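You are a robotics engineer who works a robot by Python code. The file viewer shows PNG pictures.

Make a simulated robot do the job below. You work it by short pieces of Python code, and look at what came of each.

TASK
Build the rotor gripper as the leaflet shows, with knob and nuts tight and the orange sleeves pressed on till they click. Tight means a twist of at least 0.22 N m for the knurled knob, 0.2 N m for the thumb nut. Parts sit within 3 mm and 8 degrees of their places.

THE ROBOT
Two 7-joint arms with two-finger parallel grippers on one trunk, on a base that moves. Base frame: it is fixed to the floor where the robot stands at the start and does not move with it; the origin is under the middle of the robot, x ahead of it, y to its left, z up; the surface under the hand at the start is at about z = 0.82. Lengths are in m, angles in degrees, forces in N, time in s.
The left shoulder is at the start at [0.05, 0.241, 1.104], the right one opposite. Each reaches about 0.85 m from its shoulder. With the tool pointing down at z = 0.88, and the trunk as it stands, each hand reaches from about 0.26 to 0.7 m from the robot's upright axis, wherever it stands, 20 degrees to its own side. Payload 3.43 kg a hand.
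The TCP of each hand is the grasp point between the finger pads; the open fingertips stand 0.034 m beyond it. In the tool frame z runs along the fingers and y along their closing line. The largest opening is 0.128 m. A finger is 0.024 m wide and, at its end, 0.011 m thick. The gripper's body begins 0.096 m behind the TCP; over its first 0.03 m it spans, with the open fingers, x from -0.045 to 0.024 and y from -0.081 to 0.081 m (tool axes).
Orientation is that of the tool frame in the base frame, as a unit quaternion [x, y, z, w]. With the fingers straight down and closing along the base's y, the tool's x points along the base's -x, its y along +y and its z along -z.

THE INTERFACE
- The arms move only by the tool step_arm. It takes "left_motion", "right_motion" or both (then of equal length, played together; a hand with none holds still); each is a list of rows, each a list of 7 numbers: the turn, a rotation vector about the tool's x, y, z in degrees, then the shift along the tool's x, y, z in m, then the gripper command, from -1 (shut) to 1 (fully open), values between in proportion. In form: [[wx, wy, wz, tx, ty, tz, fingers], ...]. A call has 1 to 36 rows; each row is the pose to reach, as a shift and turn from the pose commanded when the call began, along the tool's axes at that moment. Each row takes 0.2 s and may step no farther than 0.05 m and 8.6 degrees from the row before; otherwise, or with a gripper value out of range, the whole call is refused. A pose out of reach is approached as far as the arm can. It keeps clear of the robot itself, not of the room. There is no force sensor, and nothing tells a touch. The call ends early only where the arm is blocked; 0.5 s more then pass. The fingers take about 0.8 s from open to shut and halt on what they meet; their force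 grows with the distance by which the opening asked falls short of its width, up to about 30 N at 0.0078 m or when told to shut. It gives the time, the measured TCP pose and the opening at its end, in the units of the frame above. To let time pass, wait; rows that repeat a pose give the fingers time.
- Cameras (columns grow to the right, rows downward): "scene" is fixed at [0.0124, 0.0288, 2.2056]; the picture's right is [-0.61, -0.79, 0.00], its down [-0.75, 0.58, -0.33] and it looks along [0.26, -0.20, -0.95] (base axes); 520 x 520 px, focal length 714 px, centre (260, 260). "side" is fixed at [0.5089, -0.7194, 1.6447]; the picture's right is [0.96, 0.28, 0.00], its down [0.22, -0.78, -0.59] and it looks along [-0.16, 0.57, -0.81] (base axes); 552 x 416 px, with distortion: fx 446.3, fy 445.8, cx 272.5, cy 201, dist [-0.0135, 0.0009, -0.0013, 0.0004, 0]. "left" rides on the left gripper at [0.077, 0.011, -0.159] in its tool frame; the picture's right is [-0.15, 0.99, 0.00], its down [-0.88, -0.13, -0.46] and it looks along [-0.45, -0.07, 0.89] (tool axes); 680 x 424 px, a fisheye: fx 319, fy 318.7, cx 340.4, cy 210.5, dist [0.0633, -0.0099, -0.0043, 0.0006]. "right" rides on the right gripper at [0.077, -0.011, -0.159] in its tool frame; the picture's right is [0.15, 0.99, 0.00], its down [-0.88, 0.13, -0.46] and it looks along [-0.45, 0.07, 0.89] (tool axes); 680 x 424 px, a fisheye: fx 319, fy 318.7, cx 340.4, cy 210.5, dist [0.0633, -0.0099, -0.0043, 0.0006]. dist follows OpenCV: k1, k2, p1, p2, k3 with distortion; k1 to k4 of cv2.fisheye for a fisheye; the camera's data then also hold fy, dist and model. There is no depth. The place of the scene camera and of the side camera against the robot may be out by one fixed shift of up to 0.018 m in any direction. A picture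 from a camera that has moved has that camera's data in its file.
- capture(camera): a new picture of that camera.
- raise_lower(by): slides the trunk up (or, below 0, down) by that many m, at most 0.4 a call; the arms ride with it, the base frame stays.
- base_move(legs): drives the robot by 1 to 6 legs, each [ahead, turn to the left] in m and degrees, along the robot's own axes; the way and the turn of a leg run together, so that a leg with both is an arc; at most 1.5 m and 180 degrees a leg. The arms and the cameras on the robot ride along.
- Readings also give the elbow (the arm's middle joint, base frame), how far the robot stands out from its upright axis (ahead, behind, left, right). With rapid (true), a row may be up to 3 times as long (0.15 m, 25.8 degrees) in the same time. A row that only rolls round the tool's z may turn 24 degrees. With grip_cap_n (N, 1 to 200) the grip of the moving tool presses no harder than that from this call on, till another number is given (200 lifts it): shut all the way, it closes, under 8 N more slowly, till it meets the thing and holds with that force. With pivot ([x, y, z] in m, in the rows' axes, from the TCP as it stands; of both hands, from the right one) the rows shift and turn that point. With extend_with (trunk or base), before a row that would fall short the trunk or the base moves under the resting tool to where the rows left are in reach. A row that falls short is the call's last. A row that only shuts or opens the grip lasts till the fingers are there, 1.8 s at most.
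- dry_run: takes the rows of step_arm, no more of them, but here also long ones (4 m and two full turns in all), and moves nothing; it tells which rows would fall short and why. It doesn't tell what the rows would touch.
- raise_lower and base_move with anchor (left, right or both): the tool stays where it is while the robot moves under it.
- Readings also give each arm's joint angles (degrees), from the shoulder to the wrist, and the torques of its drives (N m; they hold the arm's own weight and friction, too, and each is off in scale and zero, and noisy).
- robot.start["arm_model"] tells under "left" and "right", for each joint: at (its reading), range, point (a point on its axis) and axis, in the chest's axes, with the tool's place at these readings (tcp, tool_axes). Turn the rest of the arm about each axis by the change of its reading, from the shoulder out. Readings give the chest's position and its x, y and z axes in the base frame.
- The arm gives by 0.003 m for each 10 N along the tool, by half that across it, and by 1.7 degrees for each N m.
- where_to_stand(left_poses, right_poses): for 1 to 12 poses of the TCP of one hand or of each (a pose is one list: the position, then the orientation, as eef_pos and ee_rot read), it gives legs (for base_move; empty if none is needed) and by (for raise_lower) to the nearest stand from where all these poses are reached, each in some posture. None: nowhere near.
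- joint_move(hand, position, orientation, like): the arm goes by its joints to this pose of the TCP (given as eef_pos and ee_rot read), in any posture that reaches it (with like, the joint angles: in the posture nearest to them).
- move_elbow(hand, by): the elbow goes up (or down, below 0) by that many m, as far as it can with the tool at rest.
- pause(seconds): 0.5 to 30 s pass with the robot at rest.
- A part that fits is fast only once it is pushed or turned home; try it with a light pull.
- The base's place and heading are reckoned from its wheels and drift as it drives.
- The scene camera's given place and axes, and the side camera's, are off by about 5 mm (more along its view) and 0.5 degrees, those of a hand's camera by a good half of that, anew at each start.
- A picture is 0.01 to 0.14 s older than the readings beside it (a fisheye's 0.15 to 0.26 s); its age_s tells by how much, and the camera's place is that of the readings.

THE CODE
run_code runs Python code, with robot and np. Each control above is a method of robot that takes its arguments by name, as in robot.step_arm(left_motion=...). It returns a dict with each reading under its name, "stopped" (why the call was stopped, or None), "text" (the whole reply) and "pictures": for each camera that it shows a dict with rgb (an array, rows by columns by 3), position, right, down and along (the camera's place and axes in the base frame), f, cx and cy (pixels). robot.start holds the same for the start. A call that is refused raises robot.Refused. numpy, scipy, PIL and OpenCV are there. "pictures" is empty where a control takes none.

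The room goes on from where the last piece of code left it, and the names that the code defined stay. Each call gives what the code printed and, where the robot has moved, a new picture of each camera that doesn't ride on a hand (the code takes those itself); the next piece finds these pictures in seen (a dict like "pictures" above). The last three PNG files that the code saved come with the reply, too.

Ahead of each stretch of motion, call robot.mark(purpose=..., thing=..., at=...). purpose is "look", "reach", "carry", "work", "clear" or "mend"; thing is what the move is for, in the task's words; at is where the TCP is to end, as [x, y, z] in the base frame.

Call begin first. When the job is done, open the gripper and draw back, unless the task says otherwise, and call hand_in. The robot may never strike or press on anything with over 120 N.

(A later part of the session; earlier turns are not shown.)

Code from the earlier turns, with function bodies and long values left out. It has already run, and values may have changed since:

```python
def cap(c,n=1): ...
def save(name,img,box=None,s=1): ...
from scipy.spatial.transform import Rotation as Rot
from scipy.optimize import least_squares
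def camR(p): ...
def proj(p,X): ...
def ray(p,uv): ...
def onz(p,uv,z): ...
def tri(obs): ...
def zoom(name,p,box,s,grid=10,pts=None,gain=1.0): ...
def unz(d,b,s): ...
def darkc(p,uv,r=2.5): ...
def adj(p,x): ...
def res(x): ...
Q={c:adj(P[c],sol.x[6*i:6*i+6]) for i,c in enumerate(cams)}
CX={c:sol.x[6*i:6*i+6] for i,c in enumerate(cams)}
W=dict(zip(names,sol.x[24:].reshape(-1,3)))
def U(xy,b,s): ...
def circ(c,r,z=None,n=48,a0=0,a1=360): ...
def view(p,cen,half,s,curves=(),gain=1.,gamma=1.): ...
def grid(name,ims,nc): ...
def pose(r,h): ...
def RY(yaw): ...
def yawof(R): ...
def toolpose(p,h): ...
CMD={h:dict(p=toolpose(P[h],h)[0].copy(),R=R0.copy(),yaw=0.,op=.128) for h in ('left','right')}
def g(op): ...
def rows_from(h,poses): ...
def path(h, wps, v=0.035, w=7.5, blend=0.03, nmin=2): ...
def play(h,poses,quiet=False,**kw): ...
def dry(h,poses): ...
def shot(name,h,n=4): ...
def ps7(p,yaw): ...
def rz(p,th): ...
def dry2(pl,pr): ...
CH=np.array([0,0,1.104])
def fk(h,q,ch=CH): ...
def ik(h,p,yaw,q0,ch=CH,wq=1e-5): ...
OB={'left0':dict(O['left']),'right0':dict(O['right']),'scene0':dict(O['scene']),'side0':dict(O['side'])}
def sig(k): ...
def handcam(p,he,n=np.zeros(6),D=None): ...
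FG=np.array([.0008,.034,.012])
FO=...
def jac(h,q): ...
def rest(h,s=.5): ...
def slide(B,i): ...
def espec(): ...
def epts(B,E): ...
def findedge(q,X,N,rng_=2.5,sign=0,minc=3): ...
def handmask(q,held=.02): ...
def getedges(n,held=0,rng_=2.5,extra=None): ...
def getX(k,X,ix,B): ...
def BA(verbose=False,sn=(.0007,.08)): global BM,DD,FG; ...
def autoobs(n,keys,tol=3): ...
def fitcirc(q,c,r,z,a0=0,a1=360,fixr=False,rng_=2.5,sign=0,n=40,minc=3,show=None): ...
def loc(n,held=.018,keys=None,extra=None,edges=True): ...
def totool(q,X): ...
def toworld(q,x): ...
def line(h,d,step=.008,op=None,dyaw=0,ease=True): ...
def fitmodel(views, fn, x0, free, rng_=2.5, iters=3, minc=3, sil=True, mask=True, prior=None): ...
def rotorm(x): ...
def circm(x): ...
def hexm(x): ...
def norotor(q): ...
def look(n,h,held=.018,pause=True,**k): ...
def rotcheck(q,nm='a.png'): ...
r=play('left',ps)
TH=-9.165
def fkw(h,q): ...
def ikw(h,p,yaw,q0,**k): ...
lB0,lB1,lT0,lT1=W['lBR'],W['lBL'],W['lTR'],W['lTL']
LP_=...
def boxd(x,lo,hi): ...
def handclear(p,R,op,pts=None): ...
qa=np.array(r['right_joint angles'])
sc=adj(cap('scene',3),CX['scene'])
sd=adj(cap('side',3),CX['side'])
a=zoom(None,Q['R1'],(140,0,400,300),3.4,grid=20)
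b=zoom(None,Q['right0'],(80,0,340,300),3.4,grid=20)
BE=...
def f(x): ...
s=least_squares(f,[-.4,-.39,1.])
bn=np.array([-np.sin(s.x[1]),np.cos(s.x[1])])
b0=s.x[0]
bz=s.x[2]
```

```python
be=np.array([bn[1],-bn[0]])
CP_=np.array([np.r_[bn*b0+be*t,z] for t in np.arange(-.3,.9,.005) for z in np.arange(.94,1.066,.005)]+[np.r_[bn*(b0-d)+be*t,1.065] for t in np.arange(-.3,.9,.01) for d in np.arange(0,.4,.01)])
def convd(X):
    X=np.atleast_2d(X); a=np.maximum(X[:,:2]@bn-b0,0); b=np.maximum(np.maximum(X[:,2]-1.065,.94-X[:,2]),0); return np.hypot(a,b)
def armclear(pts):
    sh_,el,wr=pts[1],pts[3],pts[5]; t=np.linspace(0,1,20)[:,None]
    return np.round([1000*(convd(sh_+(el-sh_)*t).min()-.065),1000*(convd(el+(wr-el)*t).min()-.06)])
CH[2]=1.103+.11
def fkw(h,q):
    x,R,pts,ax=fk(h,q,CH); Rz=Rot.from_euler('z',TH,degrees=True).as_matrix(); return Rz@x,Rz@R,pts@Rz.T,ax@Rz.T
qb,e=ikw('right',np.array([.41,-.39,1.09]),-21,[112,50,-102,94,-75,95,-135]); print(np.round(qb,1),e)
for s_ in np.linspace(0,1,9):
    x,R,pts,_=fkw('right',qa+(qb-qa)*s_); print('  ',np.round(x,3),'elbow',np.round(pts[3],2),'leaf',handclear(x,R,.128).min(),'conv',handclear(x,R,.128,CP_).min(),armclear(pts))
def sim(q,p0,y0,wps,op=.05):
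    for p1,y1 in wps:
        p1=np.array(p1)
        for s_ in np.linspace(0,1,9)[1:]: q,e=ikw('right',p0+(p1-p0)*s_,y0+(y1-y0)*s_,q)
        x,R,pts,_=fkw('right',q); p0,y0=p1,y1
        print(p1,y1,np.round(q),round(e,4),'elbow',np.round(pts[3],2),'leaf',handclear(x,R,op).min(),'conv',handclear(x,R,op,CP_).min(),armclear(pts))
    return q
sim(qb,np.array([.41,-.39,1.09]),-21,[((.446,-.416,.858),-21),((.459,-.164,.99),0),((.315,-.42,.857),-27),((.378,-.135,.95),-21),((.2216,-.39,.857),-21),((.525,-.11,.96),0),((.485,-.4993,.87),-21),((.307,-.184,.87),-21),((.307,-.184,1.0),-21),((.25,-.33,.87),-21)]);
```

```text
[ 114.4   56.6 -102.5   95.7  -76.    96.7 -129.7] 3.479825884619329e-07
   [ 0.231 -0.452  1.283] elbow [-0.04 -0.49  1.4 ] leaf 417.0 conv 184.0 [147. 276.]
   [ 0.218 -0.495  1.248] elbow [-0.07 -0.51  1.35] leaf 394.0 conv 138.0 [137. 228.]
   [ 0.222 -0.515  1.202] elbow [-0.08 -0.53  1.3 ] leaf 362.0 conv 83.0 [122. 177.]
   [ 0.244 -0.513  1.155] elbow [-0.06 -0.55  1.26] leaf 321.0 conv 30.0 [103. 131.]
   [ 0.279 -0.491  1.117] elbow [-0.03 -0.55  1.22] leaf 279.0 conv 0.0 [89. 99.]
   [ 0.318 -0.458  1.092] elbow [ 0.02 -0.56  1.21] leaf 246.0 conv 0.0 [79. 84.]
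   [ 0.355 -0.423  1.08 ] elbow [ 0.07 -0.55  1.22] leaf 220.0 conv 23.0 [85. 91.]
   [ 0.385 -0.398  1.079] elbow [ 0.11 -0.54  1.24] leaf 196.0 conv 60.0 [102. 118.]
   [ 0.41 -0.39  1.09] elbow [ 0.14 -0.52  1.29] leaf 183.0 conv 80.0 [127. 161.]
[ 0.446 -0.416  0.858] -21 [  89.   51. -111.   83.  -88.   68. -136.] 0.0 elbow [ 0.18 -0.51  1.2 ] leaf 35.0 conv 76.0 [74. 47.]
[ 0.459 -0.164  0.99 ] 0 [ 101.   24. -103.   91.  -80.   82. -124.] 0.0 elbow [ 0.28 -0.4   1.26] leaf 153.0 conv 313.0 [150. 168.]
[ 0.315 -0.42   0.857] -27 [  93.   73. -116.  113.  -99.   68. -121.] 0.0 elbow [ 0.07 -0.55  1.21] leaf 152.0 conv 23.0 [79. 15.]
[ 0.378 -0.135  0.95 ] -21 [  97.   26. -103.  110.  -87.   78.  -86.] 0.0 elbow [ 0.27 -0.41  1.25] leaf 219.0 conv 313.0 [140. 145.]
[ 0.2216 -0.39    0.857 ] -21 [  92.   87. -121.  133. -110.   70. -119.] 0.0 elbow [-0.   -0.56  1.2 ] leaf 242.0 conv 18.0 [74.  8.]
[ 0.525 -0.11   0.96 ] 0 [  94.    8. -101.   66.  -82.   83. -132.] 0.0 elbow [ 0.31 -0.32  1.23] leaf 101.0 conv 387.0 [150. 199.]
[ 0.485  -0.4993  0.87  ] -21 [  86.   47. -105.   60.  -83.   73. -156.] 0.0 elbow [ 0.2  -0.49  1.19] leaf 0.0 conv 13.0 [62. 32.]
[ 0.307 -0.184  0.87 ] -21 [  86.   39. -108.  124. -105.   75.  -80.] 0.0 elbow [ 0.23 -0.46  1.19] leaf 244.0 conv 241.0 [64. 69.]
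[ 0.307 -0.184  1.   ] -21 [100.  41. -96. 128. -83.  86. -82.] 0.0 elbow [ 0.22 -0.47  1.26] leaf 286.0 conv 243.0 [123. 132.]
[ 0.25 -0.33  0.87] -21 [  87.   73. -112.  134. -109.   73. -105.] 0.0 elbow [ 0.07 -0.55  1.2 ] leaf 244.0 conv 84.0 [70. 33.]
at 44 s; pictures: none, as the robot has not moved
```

```python
CH[2]=1.103+.12
tp_=np.array([.41,-.36,1.21])
qb,e=ikw('right',tp_,-21,[128,48,-110,94,-60,95,-135]); print(np.round(qb,1),e)
mn=[]
for s_ in np.linspace(0,1,9):
    x,R,pts,_=fkw('right',qa+(qb-qa)*s_); mn.append(min(handclear(x,R,.128,CP_).min(),armclear(pts).min())); print('  ',np.round(x,3),'elbow',np.round(pts[3],2),'leaf',handclear(x,R,.128).min(),'conv',handclear(x,R,.128,CP_).min(),armclear(pts))
sim(qb,tp_,-21,[((.446,-.416,.858),-21),((.459,-.164,.99),0),((.315,-.42,.857),-27),((.378,-.135,.95),-21),((.2216,-.39,.857),-111),((.525,-.11,.96),0),((.485,-.4993,.87),-111),((.307,-.184,.87),-21),((.307,-.184,1.0),-21),((.25,-.33,.87),-21)]);
if min(mn)>50 and e<1e-4:
    robot.mark(purpose='reach',thing='knurled knob',at=[.446,-.416,.90])
    r=robot.raise_lower(by=.12); print(r['text'])
```

```text
[ 133.    46.5 -111.8   86.7  -62.1  102.5 -130.6] 4.004292925010106e-07
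   [ 0.231 -0.452  1.293] elbow [-0.04 -0.49  1.41] leaf 422.0 conv 194.0 [155. 286.]
   [ 0.215 -0.493  1.262] elbow [-0.07 -0.51  1.36] leaf 406.0 conv 148.0 [145. 230.]
   [ 0.223 -0.507  1.22 ] elbow [-0.08 -0.54  1.3 ] leaf 378.0 conv 95.0 [126. 173.]
   [ 0.253 -0.495  1.183] elbow [-0.05 -0.55  1.25] leaf 340.0 conv 49.0 [107. 126.]
   [ 0.295 -0.463  1.16 ] elbow [-0.   -0.56  1.23] leaf 301.0 conv 27.0 [ 94. 100.]
   [ 0.337 -0.421  1.155] elbow [ 0.05 -0.55  1.23] leaf 263.0 conv 53.0 [ 96. 103.]
   [ 0.37  -0.382  1.162] elbow [ 0.1  -0.54  1.26] leaf 244.0 conv 97.0 [113. 132.]
   [ 0.395 -0.358  1.179] elbow [ 0.14 -0.52  1.31] leaf 241.0 conv 138.0 [141. 184.]
   [ 0.41 -0.36  1.21] elbow [ 0.15 -0.48  1.37] leaf 252.0 conv 163.0 [156. 247.]
[ 0.446 -0.416  0.858] -21 [  96.   48. -124.   83.  -81.   61. -137.] 0.0 elbow [ 0.19 -0.5   1.24] leaf 35.0 conv 76.0 [105.  64.]
[ 0.459 -0.164  0.99 ] 0 [ 107.   22. -113.   91.  -73.   74. -126.] 0.0 elbow [ 0.27 -0.39  1.3 ] leaf 153.0 conv 313.0 [157. 208.]
[ 0.315 -0.42   0.857] -27 [ 105.   69. -134.  112.  -97.   61. -120.] 0.0 elbow [ 0.09 -0.55  1.24] leaf 152.0 conv 23.0 [104.  25.]
[ 0.378 -0.135  0.95 ] -21 [ 106.   23. -115.  109.  -82.   68.  -87.] 0.0 elbow [ 0.27 -0.4   1.29] leaf 219.0 conv 313.0 [157. 195.]
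[ 0.2216 -0.39    0.857 ] -111 [ 106.   85. -137.  132. -111.   66.  -27.] 0.0 elbow [ 0.01 -0.56  1.22] leaf 216.0 conv 39.0 [91. 12.]
[ 0.525 -0.11   0.96 ] 0 [  97.    7. -108.   66.  -77.   78. -132.] 0.0 elbow [ 0.31 -0.31  1.26] leaf 101.0 conv 387.0 [157. 218.]
[ 0.485  -0.4993  0.87  ] -111 [  91.   45. -119.   59.  -74.   67.  -68.] 0.0 elbow [ 0.21 -0.49  1.22] leaf 15.0 conv 34.0 [89. 39.]
[ 0.307 -0.184  0.87 ] -21 [  96.   34. -122.  123. -102.   64.  -77.] 0.0 elbow [ 0.25 -0.45  1.24] leaf 244.0 conv 241.0 [122. 124.]
[ 0.307 -0.184  1.   ] -21 [ 112.   39. -110.  128.  -80.   75.  -83.] 0.0 elbow [ 0.22 -0.46  1.31] leaf 286.0 conv 243.0 [154. 186.]
[ 0.25 -0.33  0.87] -21 [ 102.   69. -131.  133. -108.   66. -102.] 0.0 elbow [ 0.09 -0.55  1.24] leaf 244.0 conv 84.0 [100.  50.]
at 44 s; pictures: none, as the robot has not moved
```

```python
for tp_ in ([.42,-.30,1.21],[.42,-.30,1.26],[.44,-.25,1.22],[.41,-.34,1.27]):
  for q0 in ([115,40,-90,90,-75,110,-130],[135,40,-115,90,-55,100,-130]):
    qb,e=ikw('right',np.array(tp_),-21,q0); mn=[]
    for s_ in np.linspace(0,1,17):
        x,R,pts,_=fkw('right',qa+(qb-qa)*s_); mn.append([handclear(x,R,.128,CP_).min(),armclear(pts).min(),x[2]*1000])
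    print(tp_,np.round(qb),round(e,4),np.min(mn,0))
```

```text
[0.42, -0.3, 1.21] [ 117.   41.  -88.   87.  -70.  110. -118.] 0.0 [  31.      82.    1158.558]
[0.42, -0.3, 1.21] [ 135.   38. -115.   87.  -56.   97. -125.] 0.0 [  38.       89.     1160.3643]
[0.42, -0.3, 1.26] [ 123.   38.  -88.   79.  -67.  115. -121.] 0.0 [  44.       83.     1177.6896]
[0.42, -0.3, 1.26] [ 138.   35. -114.   79.  -54.  104. -128.] 0.0 [  46.       88.     1177.0568]
[0.44, -0.25, 1.22] [ 117.   32.  -88.   81.  -69.  109. -115.] 0.0 [  35.       74.     1160.4265]
[0.44, -0.25, 1.22] [ 134.   30. -114.   81.  -54.   97. -122.] 0.0 [  42.      82.    1165.617]
[0.41, -0.34, 1.27] [ 128.   42.  -95.   78.  -65.  115. -127.] 0.0 [  45.       89.     1180.0251]
[0.41, -0.34, 1.27] [ 140.   39. -115.   78.  -55.  107. -132.] 0.0 [  43.       92.     1177.3202]
at 44 s; pictures: none, as the robot has not moved
```

```python
for st in ([.30,-.38,1.29],[.34,-.35,1.27],[.36,-.36,1.24]):
  q1=qa.copy()
  for s_ in np.linspace(0,1,6)[1:]: q1,e1=ikw('right',np.array([.231,-.452,1.293])*(1-s_)+np.array(st)*s_,TH-12*s_,q1)
  for tp_ in ([.42,-.34,1.18],[.42,-.34,1.10]):
    qb,e=ikw('right',np.array(tp_),-21,[125,45,-112,90,-62,95,-130]); mn=[]
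    for s_ in np.linspace(0,1,17):
        x,R,pts,_=fkw('right',q1+(qb-q1)*s_); mn.append([handclear(x,R,.06,CP_).min(),armclear(pts).min(),x[2]*1000,handclear(x,R,.06).min()])
    print(st,np.round(q1),round(e1,4),tp_,np.round(qb),round(e,4),np.min(mn,0))
```

```text
[0.3, -0.38, 1.29] [  -3.  140.   26.   96.  -37.   99. -145.] 0.0 [0.42, -0.34, 1.18] [ 130.   45. -112.   89.  -63.   98. -127.] 0.0 [  46.      91.    1134.578  231.   ]
[0.3, -0.38, 1.29] [  -3.  140.   26.   96.  -37.   99. -145.] 0.0 [0.42, -0.34, 1.1] [ 123.   48. -115.   97.  -69.   89. -125.] 0.0 [  26.       88.     1083.1289  195.    ]
[0.34, -0.35, 1.27] [ -11.  145.   29.   94.  -36.   93. -143.] 0.0 [0.42, -0.34, 1.18] [ 130.   45. -112.   89.  -63.   98. -127.] 0.0 [  37.       90.     1127.9596  226.    ]
[0.34, -0.35, 1.27] [ -11.  145.   29.   94.  -36.   93. -143.] 0.0 [0.42, -0.34, 1.1] [ 123.   48. -115.   97.  -69.   89. -125.] 0.0 [  14.       88.     1078.0099  195.    ]
[0.36, -0.36, 1.24] [ -15.  145.   28.   94.  -38.   89. -143.] 0.0 [0.42, -0.34, 1.18] [ 130.   45. -112.   89.  -63.   98. -127.] 0.0 [  23.       88.     1117.1993  221.    ]
[0.36, -0.36, 1.24] [ -15.  145.   28.   94.  -38.   89. -143.] 0.0 [0.42, -0.34, 1.1] [ 123.   48. -115.   97.  -69.   89. -125.] 0.0 [   4.       86.     1069.5898  195.    ]
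at 44 s; pictures: none, as the robot has not moved
```

```python
tp_=np.array([.42,-.30,1.202])
qb,e=ikw('right',tp_,-21,[135,38,-116,87,-56,97,-125]); print(np.round(qb,1),e)
robot.mark(purpose='reach',thing='knurled knob',at=[.446,-.416,.90])
r=robot.raise_lower(by=.12); print(r['text'])
if r['stopped'] is None and r['right_eef_pos'][2]>1.288:
    r=robot.joint_move(hand='right',position=tp_.tolist(),orientation=ps7(tp_,-21)[3:],like=[float(v) for v in qb]); print(r['text'])
```

```text
[ 135.    38.7 -116.    88.4  -56.5   96.  -124.8] 1.0692044609351783e-07
t: 46.1
left_eef_pos: [0.4601, 0.1373, 1.1475]
left_ee_rot: [0.125, 0.992, 0.001, -0.001]
left_opening: 0.0498
left_joint angles: [118.7, 45.1, -97.7, 101.8, -67.6, 98.5, -128.2]
left_joint torques: [12.41, -2.67, 6.36, -1.86, 0.1, 0.11, -0.03]
left_elbow: [0.3231, 0.4003, 1.3342]
right_eef_pos: [0.2312, -0.4531, 1.2912]
right_ee_rot: [0.08, 0.997, 0.0, 0.0]
right_opening: 0.128
right_joint angles: [10.4, 125.8, 19.7, 98.4, -47.4, 110.4, -160.5]
right_joint torques: [4.65, 6.3, 3.71, -4.53, 0.17, 0.26, -0.02]
right_elbow: [-0.0421, -0.4876, 1.4095]
trunk travel left (down, up): [-0.395, 0.006]
robot x, y, heading: [-0.0009, 0.0013, -9.1]
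stands out: [0.48, 0.28, 0.512, 0.559]
chest position: [0.0, 0.0, 1.2226]
chest axes: [[0.9872, -0.1593, -0.0002], [0.1593, 0.9872, 0.0], [0.0002, 0.0, 1.0]]
t: 50.9
left_eef_pos: [0.4598, 0.138, 1.1488]
left_ee_rot: [0.125, 0.992, 0.001, -0.001]
left_opening: 0.0498
left_joint angles: [119.2, 45.0, -98.3, 101.8, -67.4, 98.2, -128.3]
left_joint torques: [12.0, -2.03, 5.7, -1.52, 0.06, -0.02, 0.04]
left_elbow: [0.3236, 0.4012, 1.3365]
right_eef_pos: [0.4198, -0.3002, 1.2032]
right_ee_rot: [0.183, 0.983, 0.001, -0.003]
right_opening: 0.128
right_joint angles: [133.2, 39.3, -113.5, 88.2, -57.8, 97.2, -124.1]
right_joint torques: [14.36, -1.78, 3.79, -3.13, 0.04, 0.16, 0.03]
right_elbow: [0.1662, -0.4566, 1.3905]
trunk travel left (down, up): [-0.395, 0.006]
robot x, y, heading: [-0.0009, 0.0013, -9.1]
stands out: [0.512, 0.28, 0.512, 0.496]
chest position: [-0.0007, -0.0001, 1.2241]
chest axes: [[0.9872, -0.1593, 0.0], [0.1593, 0.9872, 0.0], [0.0, 0.0, 1.0]]
at 51 s; pictures: scene, side
```

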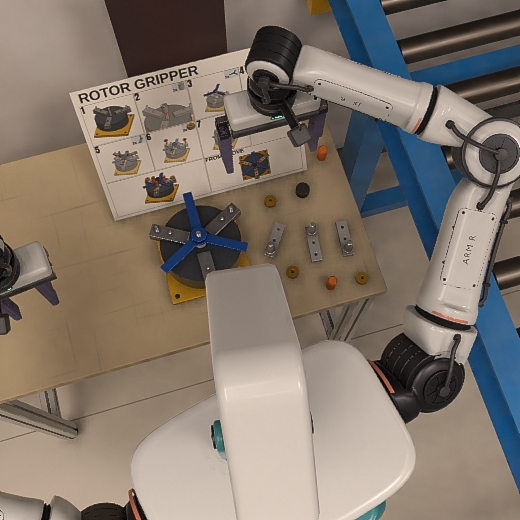

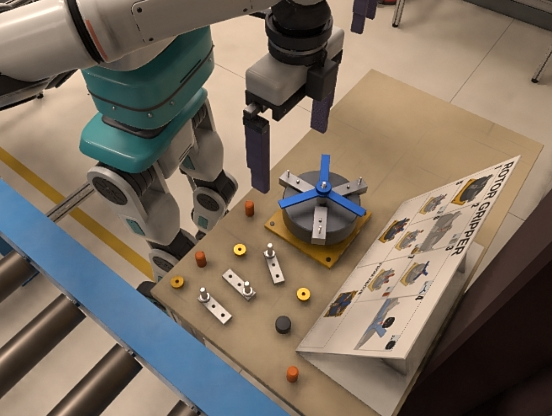

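```python
CMD['right']=dict(p=tp_.copy(),R=RY(-21),yaw=-21.,op=.128)
CMD['left']['p']=CMD['left']['p']+[0,0,.12]
q=look('R2','right',0)
def boxpts(lo,hi):
    out=[]
    for ax in range(3):
        o=[a for a in range(3) if a!=ax]
        for s1 in(0,1):
            for s2 in(0,1):
                for t in np.linspace(0,1,12):
                    v=np.zeros(3); v[ax]=lo[ax]+t*(hi[ax]-lo[ax]); v[o[0]]=(lo,hi)[s1][o[0]]; v[o[1]]=(lo,hi)[s2][o[1]]; out.append(v)
    return np.array(out)
cv_=[boxpts(*b)@q['tR'].T+q['tp'] for b in [([-.024,-.081,-.15],[.024,.081,-.096]),([-.06,-.035,-.18],[0,.035,-.096]),([.03,-.04,-.2],[.105,.02,-.14])]]
grid('a.png',[view(adj(cap('side',2),CX['side']),toworld(q,[0,0,-.08]),110,4,cv_,gamma=.7),view(adj(cap('scene',2),CX['scene']),toworld(q,[0,0,-.1]),88,5,cv_,gamma=.7)],2)
save('b.png',q['rgb'],s=2)
def elbowcheck(r):
    x,R,pts,_=fkw('right',r['right_joint angles']); print('elbow',r['right_elbow'],'arm clear',armclear(pts),'hand conv',handclear(x,R,r['right_opening'],CP_).min(),'leaf',handclear(x,R,r['right_opening']).min())
tgt=np.r_[W['kn'][:2],.897]
ps=path('right',[(tgt+[0,0,.09],-21,.055)],v=.035)
dry('right',ps+[(tgt-[0,0,.045],-21,.055)])
r=play('right',ps); elbowcheck(r)
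```

```text
rest t 51.4 meas-cmd mm [-0.3  0.   1.1] rot [0.15 0.2  0.02] op 0.128 tau [13.97, -1.62, 3.8, -3.4, 0.09, 0.17, -0.01]
R2 marks ['B1', 'B2', 'nB', 'nC', 'j3m', 'j3e', 'j2e', 'j2m', 'j1m', 'j1e'] edges 89 cost 19.4 noise [-0.17 -0.59  1.07 -0.05  0.06  0.01] sd [0.51 0.54 0.43]
   tcp [ 0.4202 -0.3     1.2049] tcp-cmd [ 0.15 -0.01  2.92] rot [ 0.18  0.28 -0.02]
every row is in reach
t 53.7 stopped None meas-cmd mm [-0.7 -1.4  0.2] rot [ 0.36  0.05 -0.2 ] op 0.0551
  q [113.3, 50.8, -124.5, 87.7, -74.1, 75.0, -137.6] tau [16.06, -1.59, 4.44, -1.66, -0.03, 0.1, 0.02] chest [-0.001, -0.0001, 1.2217]
elbow [0.1688, -0.5049, 1.2945] arm clear [139. 145.] hand conv 78.0 leaf 94.0
at 54 s; pictures: scene, side, a.png, b.png
```

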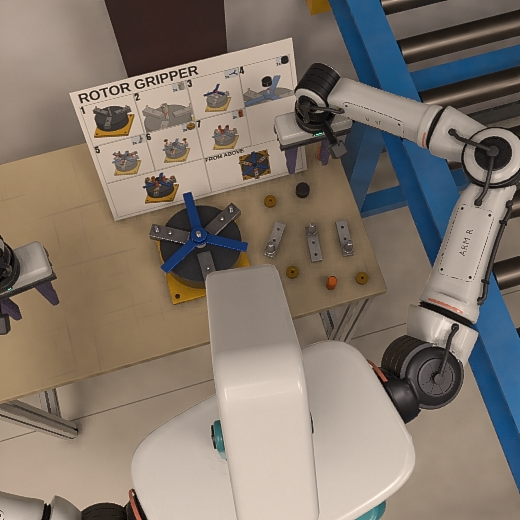

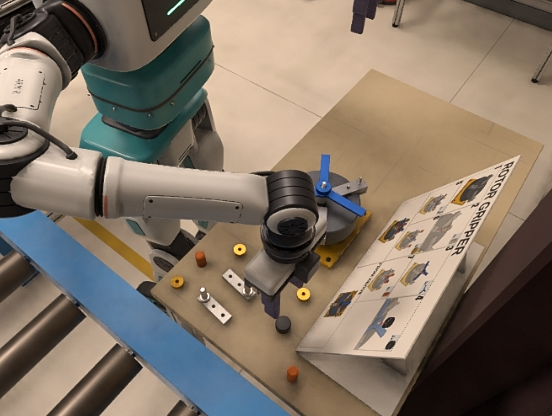

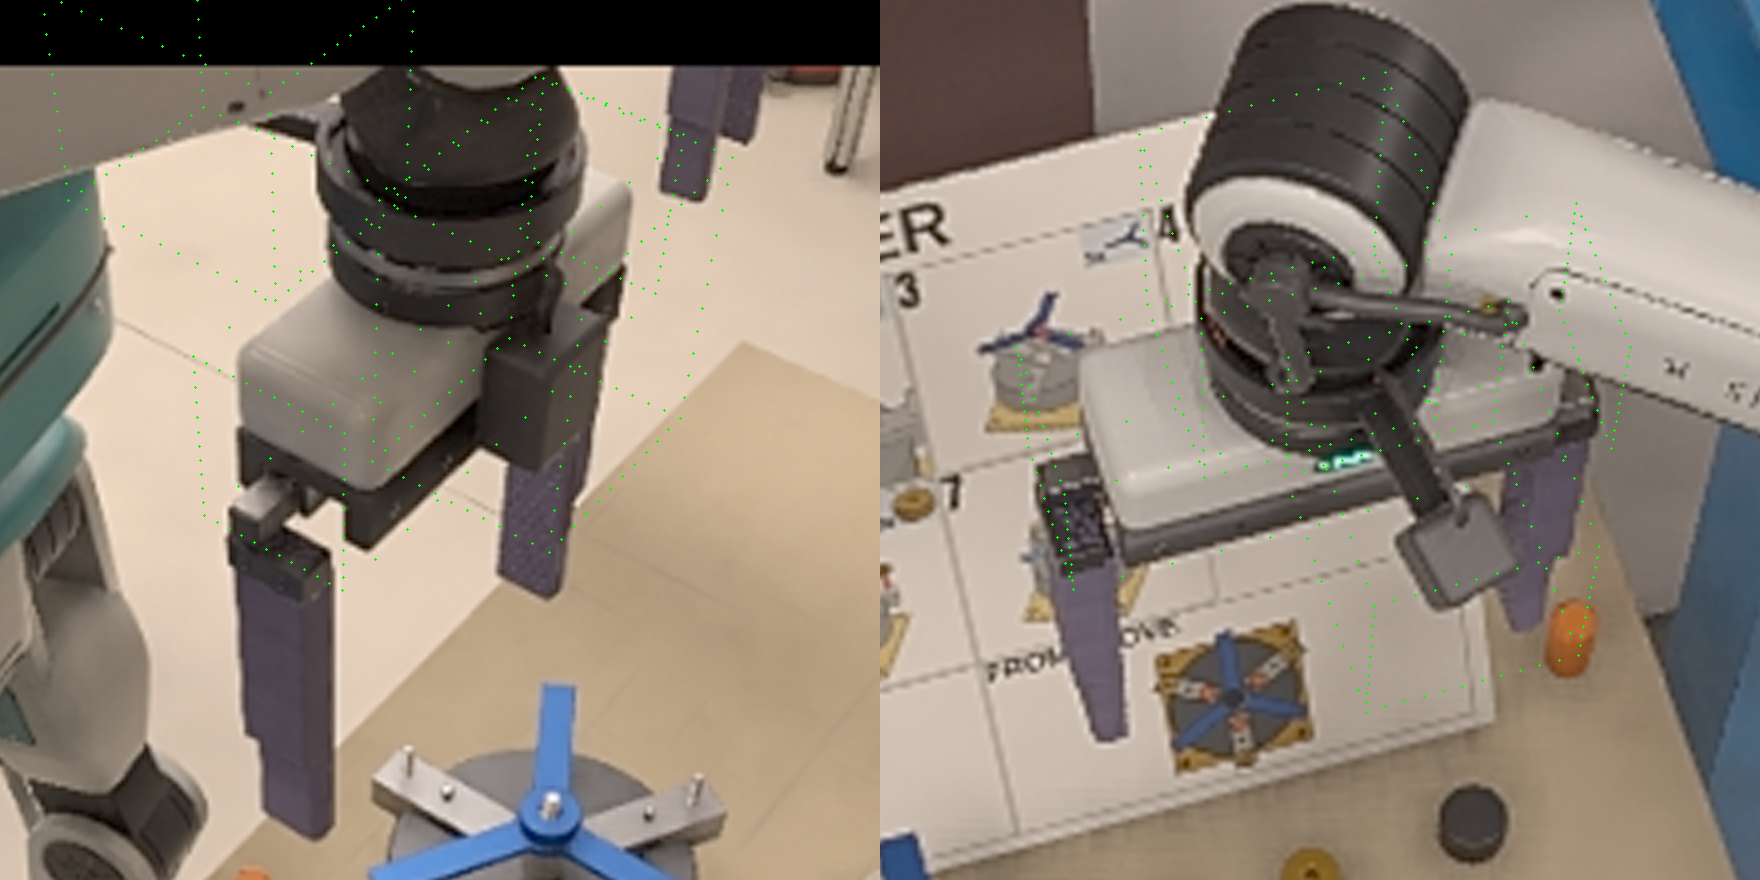

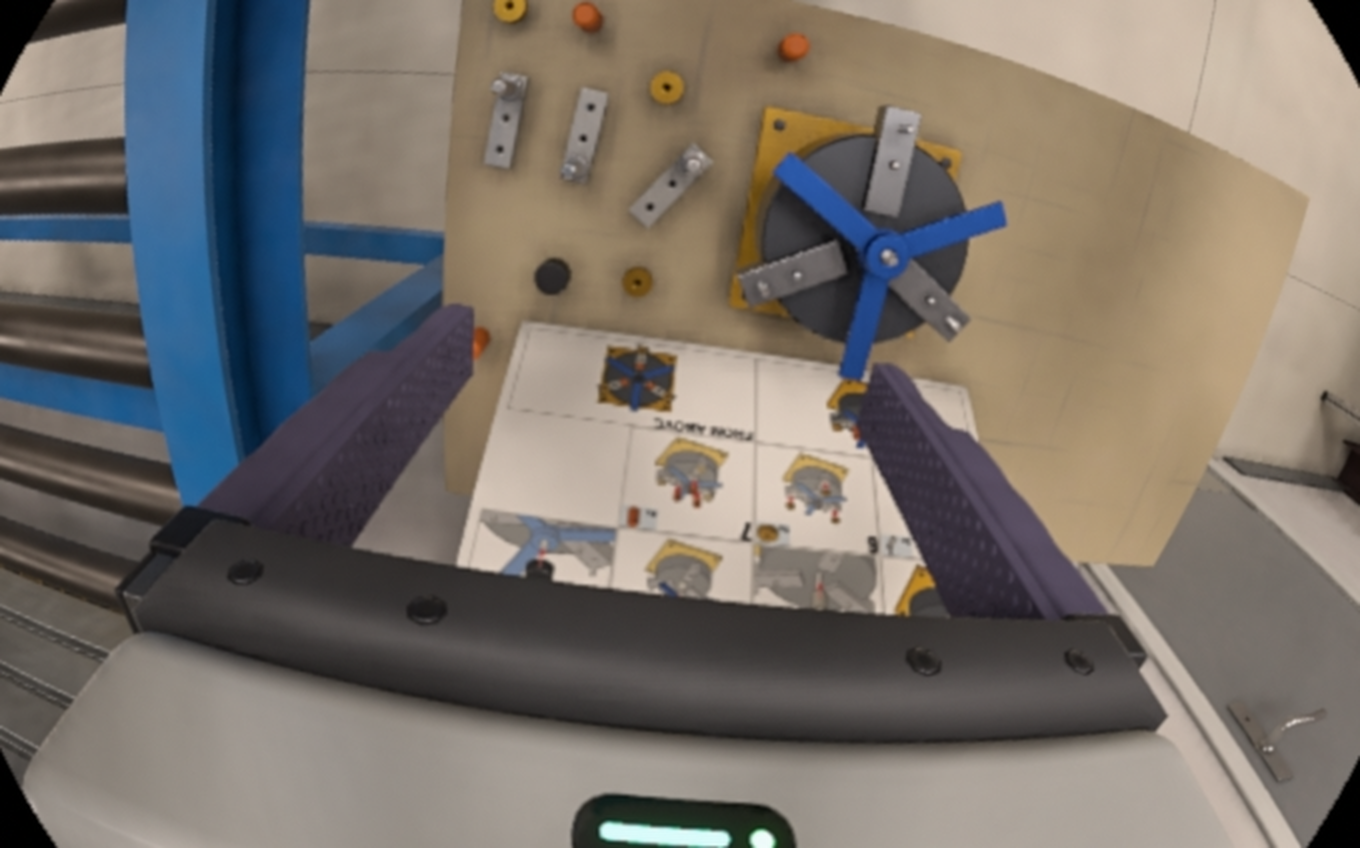

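```python
r=play('right',path('right',[(tgt+[.0005,.001,0],-21,.055)],v=.025)); elbowcheck(r)
q=look('R3','right',0)
c2=dict(q); c2['rgb']=(255*(q['f32']/255)**.6).astype(np.uint8)
zoom('a.png',c2,(270,120,420,230),9,pts=proj(q,[toworld(q,[sx*FG[2],sy*(.0551/2+FG[0]),FG[1]]) for sx in(-1,1) for sy in(-1,1)]))
save('b.png',q['rgb'],s=2)
```

```text
t 55.3 stopped None meas-cmd mm [0.5 0.5 1.2] rot [ 0.25  0.07 -0.2 ] op 0.0551
  q [100.4, 49.5, -122.9, 85.1, -80.1, 65.9, -136.4] tau [16.68, -0.55, 4.31, -1.91, 0.01, 0.08, -0.03] chest [-0.0001, 0.0005, 1.2241]
elbow [0.186, -0.5023, 1.2528] arm clear [116.  84.] hand conv 78.0 leaf 49.0
rest t 55.8 meas-cmd mm [ 0.4 -1.4  1. ] rot [ 0.36  0.05 -0.2 ] op 0.0551 tau [16.45, -0.37, 4.38, -1.53, 0.1, 0.19, -0.01]
R3 marks ['B3', 'nC', 'j3m', 'j3e', 'j1e'] edges 24 cost 9.6 noise [-0.77 -0.81 -0.04 -0.03  0.07 -0.11] sd [0.2  0.17 0.32]
   tcp [ 0.4468 -0.4156  0.8988] tcp-cmd [-0.26 -1.39  1.82] rot [ 0.16  0.06 -0.33]
at 56 s; pictures: scene, side, a.png, b.png
```

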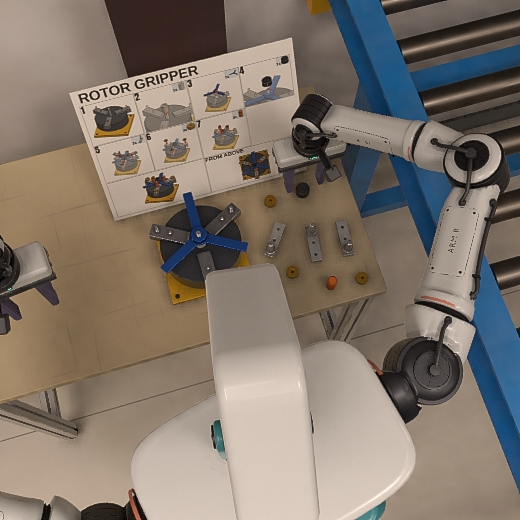

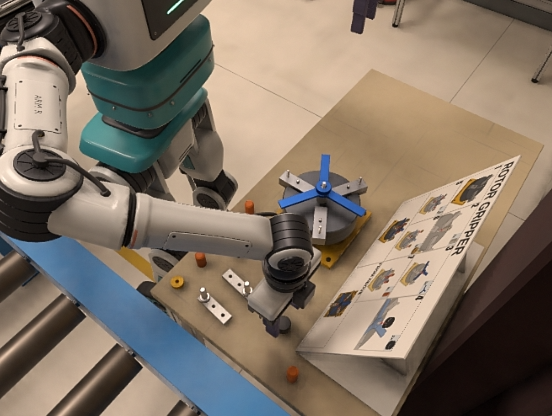

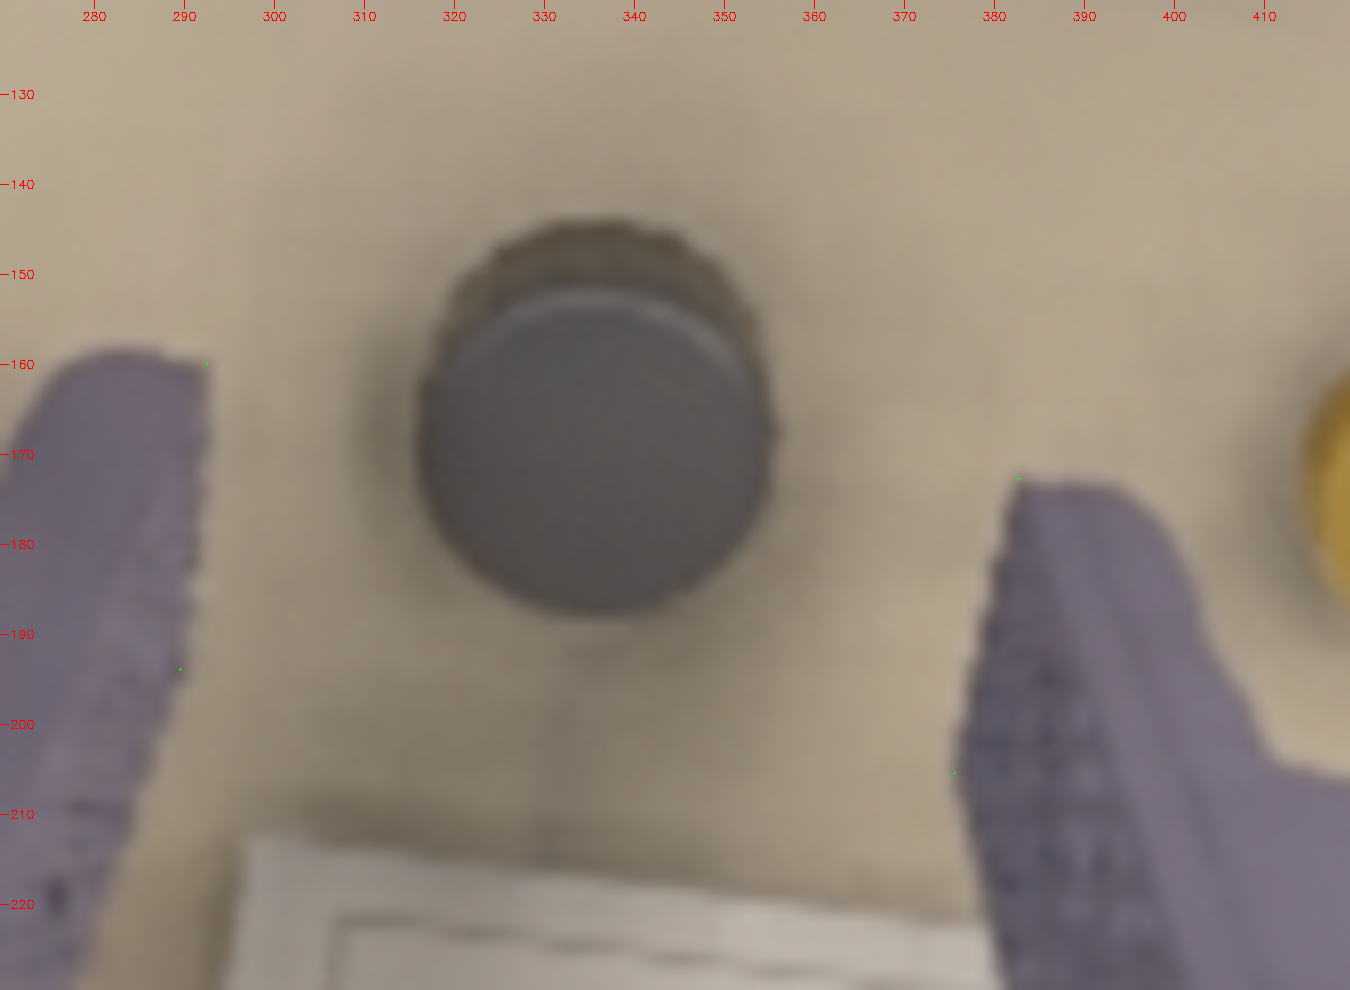

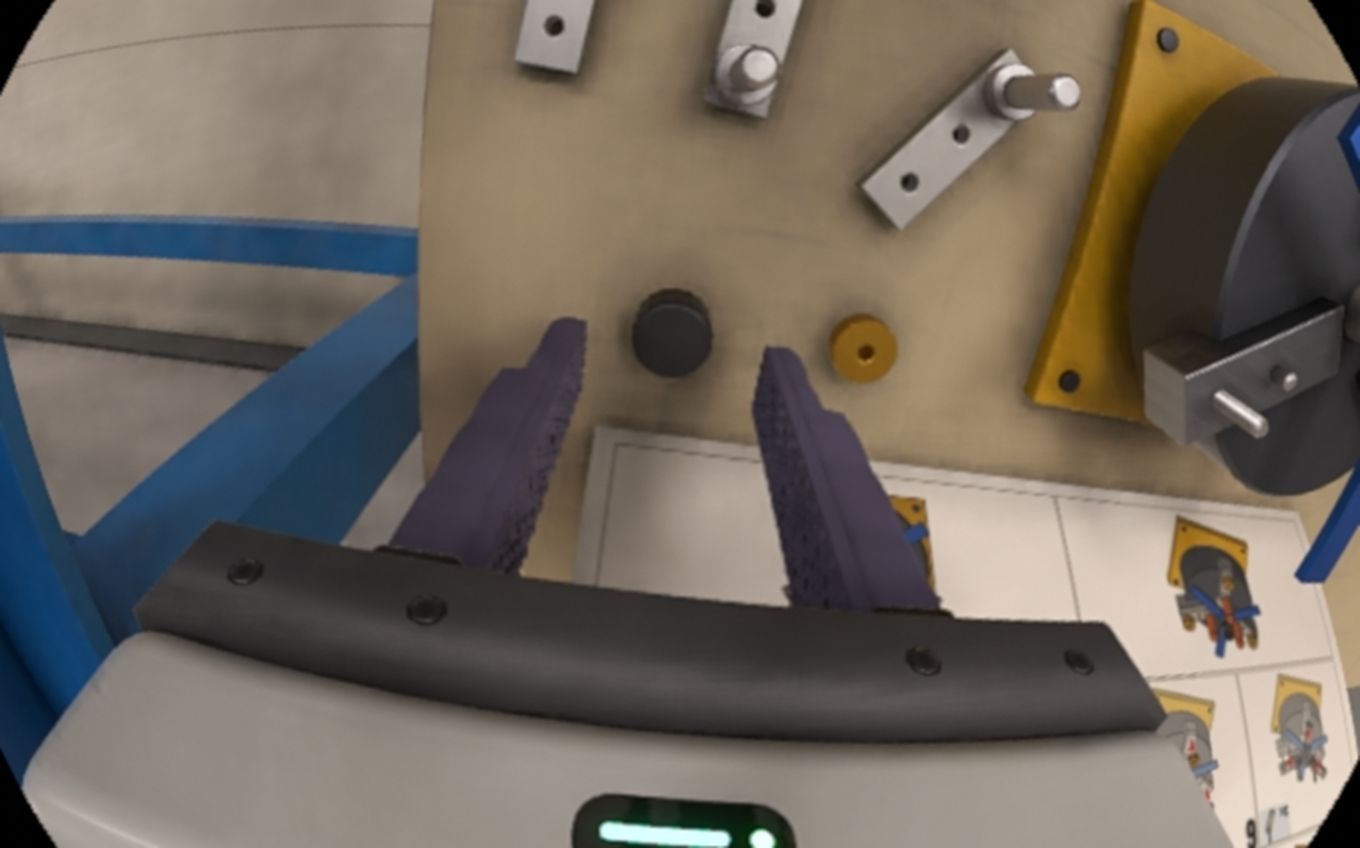

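```python
FO+=[('R3',1,-1,.0551,(292.7,160.0)),('R3',-1,-1,.0551,(290,194.3)),('R3',1,1,.0551,(382.3,172.4)),('R3',-1,1,.0551,(375.4,205.5))]
for n in ['L7','L8','L13','L14','L15','L4']: OB.pop(n,None)
BA()
def fitmodel(views,fn,x0,free,rng_=2.5,iters=3,minc=3,mask=True,show=None,fs=.3):
    x=np.array(x0,float); free=list(free)
    for it in range(iters):
        obs=[]
        for q in views:
            X,N,sl=fn(x); sl=np.array(sl).astype(int); uv,nn,ok,off=findedge(q,X,N,rng_ if it==0 else min(rng_,1.5),0,minc)
            d=q['position']-X; cs=(d*N).sum(1)/np.linalg.norm(d,axis=1); ok&=(sl==0)|((sl==1)&(cs<.03))|((sl==-1)&(cs>.03))
            if mask and 'hand' in q:
                if 'mask' not in q: q['mask']=handmask(q,0)
                m=q['mask']; ii=np.clip(np.round(uv).astype(int),0,[m.shape[1]-1,m.shape[0]-1]); ok&=~m[ii[:,1],ii[:,0]]
            obs.append((q,uv,nn,ok))
        def f(y):
            z=x.copy(); z[free]=y; X=fn(z)[0]
            return np.concatenate([((proj(q,X)-uv)*nn).sum(1)[ok] for q,uv,nn,ok in obs]+[(y-np.array(x0)[free])*20])
        s=least_squares(f,x[free],loss='soft_l1',f_scale=fs,x_scale=.001); x[free]=s.x
    return x,round(float(np.std(s.fun)),2),[int(o[3].sum()) for o in obs]
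def cylm(x):  # x,y,ztop,zbot,r
    a=np.radians(np.arange(0,360,7.5)); N=np.stack([np.cos(a),np.sin(a),0*a],1); n=len(a)
    return np.r_[np.array([x[0],x[1],x[2]])+N*x[4],np.array([x[0],x[1],x[3]])+N*x[4]],np.r_[N,N],np.r_[[1]*n,[-1]*n]
base_views=['left0','right0','scene0','side0','L1','L3','L5','R1','R2']
CY={}
for k,rr,zt_ in (('kn',.0145,.839),('S1',.01,.855),('S2',.01,.855),('S3',.01,.855)):
    vs=[Q[n] for n in base_views+['R3'] if not(k=='S3' and n in('R2','R3'))]
    x,e,n=fitmodel(vs,cylm,[W[k][0],W[k][1],zt_,.821,rr],range(5),minc=5); CY[k]=x; print(k,x,e,n)
q=Q['R3']; xk,e,n=fitmodel([q],cylm,CY['kn'],[0,1,4]); print(xk,e,n,q['tp'])
grid('a.png',[view(Q[n],W['kn'],h_,360/h_,[cylm(CY['kn'])[0]],gamma=.6) for n,h_ in (('R3',36),('side0',18),('L1',18),('R2',18))],2)
```

```text
cost 201.3 1352
HE L [-0.05  2.13  2.21 -0.22 -0.35 -0.26] [0.53 0.3  1.21 0.07 0.1  0.08]
HE R [-0.6   3.46  2.9   0.18  0.2  -0.02] [0.55 0.37 1.19 0.09 0.11 0.08]
FG [0.001  0.0335 0.0118] DD [ 0.13  0.28  0.13  0.01 -0.01 -0.07]
BM [ 0.459  -0.1636  2.773   0.08    0.9001  0.0244  0.0997  0.0128  0.9121  0.0603  0.918   0.0858  0.9313] 158.88125125101206 
 sd [0.5  0.35 1.46 0.13 1.26 0.11 0.17 0.05 1.24 0.28 1.34 0.4  1.38]
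  outlier R2 B2 [ 0.9514 -0.5229]
kn [ 0.4472 -0.4152  0.8386  0.8212  0.0143] 0.24 [48, 48, 48, 48, 48, 48, 48, 48, 48, 48]
S1 [ 0.2506 -0.3315  0.8549  0.82    0.0096] 0.22 [48, 44, 48, 48, 48, 23, 41, 42, 30, 0]
S2 [ 0.3075 -0.1835  0.8548  0.8199  0.0096] 0.36 [44, 48, 48, 48, 48, 47, 18, 48, 48, 0]
S3 [ 0.4866 -0.4999  0.8569  0.8205  0.0092] 0.32 [48, 48, 48, 45, 48, 39, 48, 48]
[ 0.447  -0.4152  0.8386  0.8212  0.0146] 0.17 [48] [ 0.4469 -0.4151  0.8986]
at 56 s; pictures: a.png
```

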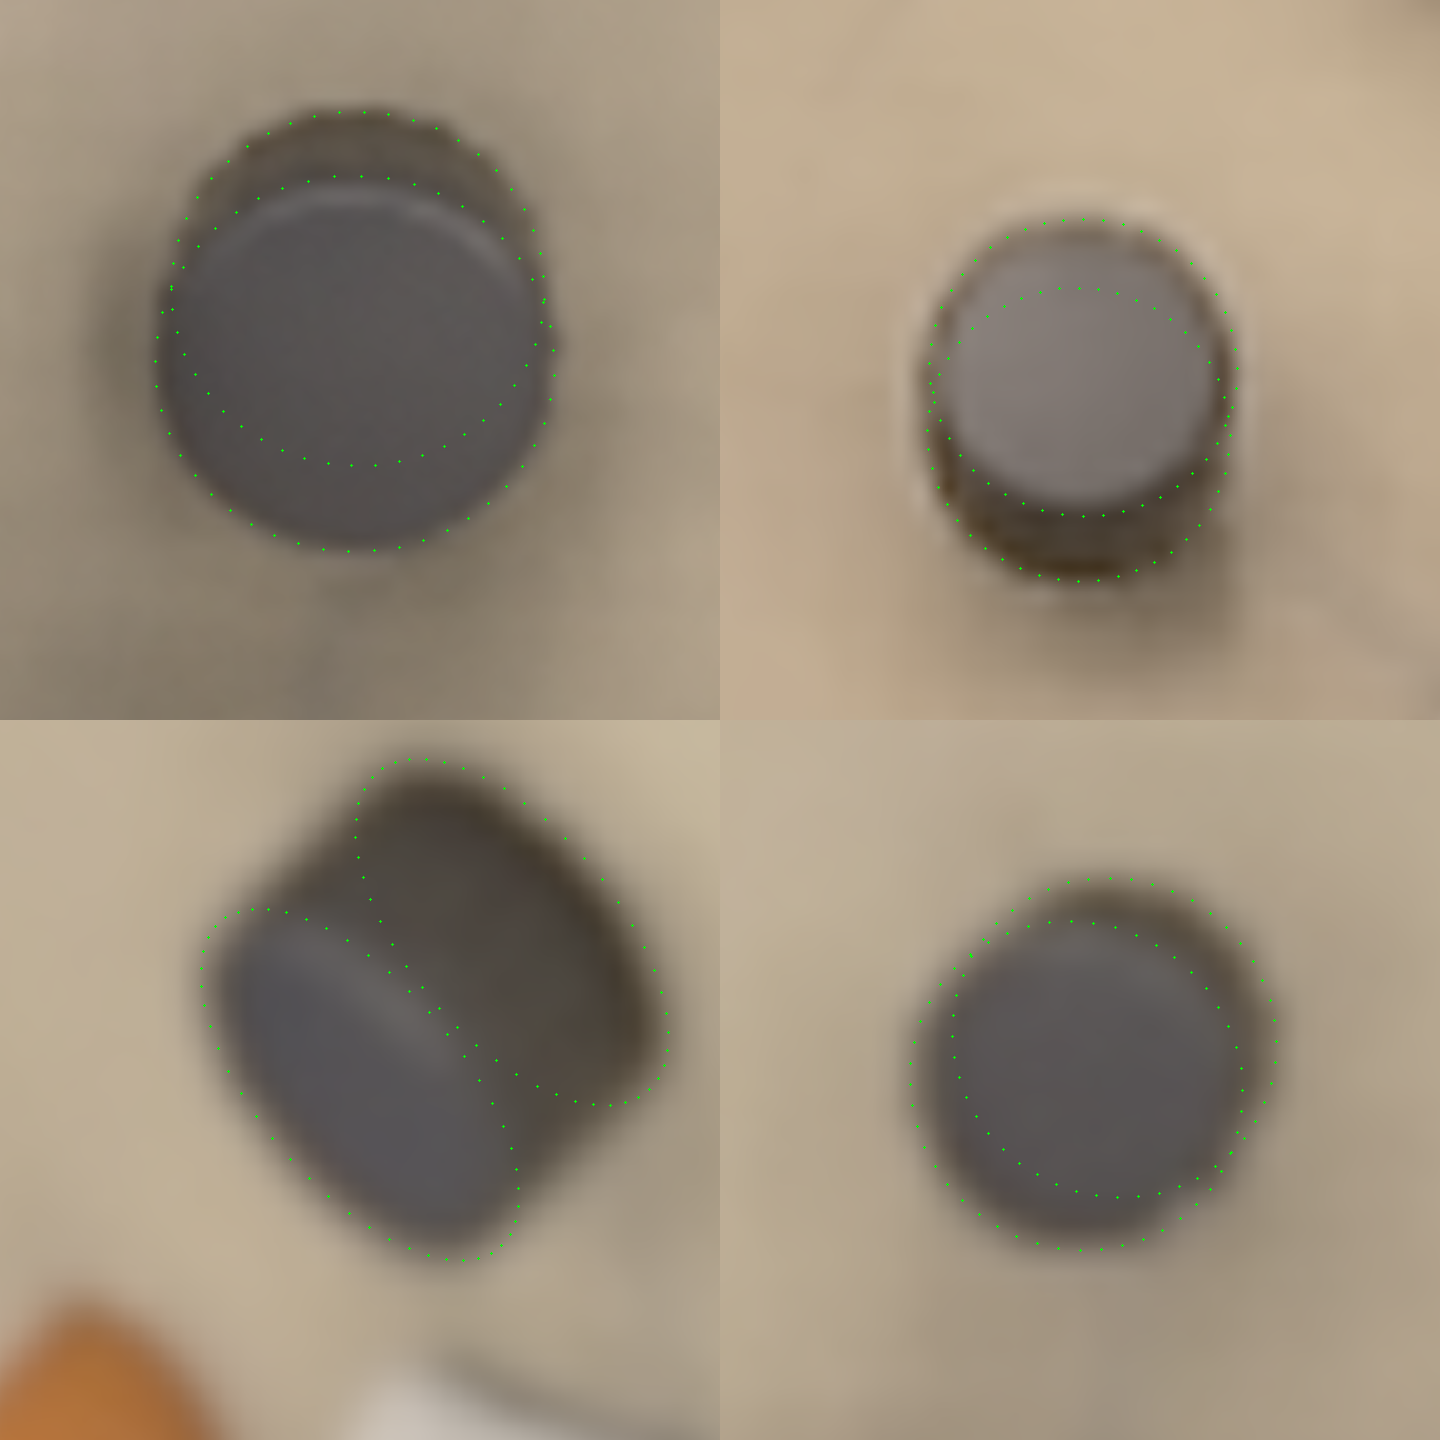

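```python
ZT=.820
def descend_grip(h,q,tgt,op=None,fr=(.2,.48,.74,.92,1),tol=.0028,dyaw=0):
    d=np.array(tgt)-q['tp']; c=CMD[h]; p0=c['p']; y=c['yaw']+dyaw; op=c['op']
    r=play(h,[(p0+d*[1,1,f],y,op) for f in fr])
    if abs(r[h+'_eef_pos'][2]-tgt[2])<tol and r['stopped'] is None:
        return play(h,[(CMD[h]['p'],y,0.)])
    print('NOT GRIPPED'); return r
tgt=np.array([xk[0],xk[1],.858])
robot.mark(purpose='reach',thing='knurled knob',at=tgt.tolist())
r=descend_grip('right',q,tgt); elbowcheck(r)
q=look('R4','right',.02)
def ring(q,x,sl=1,a0=0,a1=360):
    pass
xk2,e,n=fitmodel([q],cylm,xk,[0,1,4],mask=False); print(xk2,e,n,'in tool',totool(q,[xk2[0],xk2[1],ZT]))
grid('a.png',[view(q,W['kn'],40,12,[cylm(xk2)[0]],gamma=.6)],1)
```

```text
t 57.1 stopped None meas-cmd mm [-0.1 -0.7  0.1] rot [ 0.23 -0.04 -0.09] op 0.0551
  q [95.0, 47.9, -123.2, 82.3, -81.6, 61.3, -136.7] tau [16.5, -0.14, 4.09, -0.96, 0.03, 0.08, 0.03] chest [-0.0001, 0.0004, 1.2241]
t 58.1 stopped None meas-cmd mm [-0.4 -2.  -0.3] rot [ 0.23 -0.04 -0.09] op 0.0287
  q [95.0, 47.9, -123.1, 82.0, -81.5, 61.3, -136.9] tau [16.5, -0.91, 4.32, -1.3, 0.1, 0.16, 0.02] chest [-0.0001, 0.0004, 1.2241]
elbow [0.1962, -0.4946, 1.2354] arm clear [101.  60.] hand conv 76.0 leaf 34.0
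rest t 58.6 meas-cmd mm [-0.4 -1.9 -0.3] rot [ 0.23 -0.04 -0.09] op 0.0287 tau [16.27, -0.32, 4.08, -1.21, 0.12, 0.12, 0.0]
R4 marks ['B3', 'nC', 'j3m', 'j3e'] edges 9 cost 2.5 noise [ 0.29  0.17  0.67  0.02 -0.03 -0.01] sd [0.19 0.16 0.34]
   tcp [ 0.4467 -0.4157  0.8567] tcp-cmd [-0.36 -1.4   0.26] rot [ 0.33 -0.03 -0.29]
[ 0.4473 -0.4157  0.8386  0.8212  0.0144] 0.36 [43] in tool [-0.0006  0.      0.0367]
at 59 s; pictures: scene, side, a.png
```

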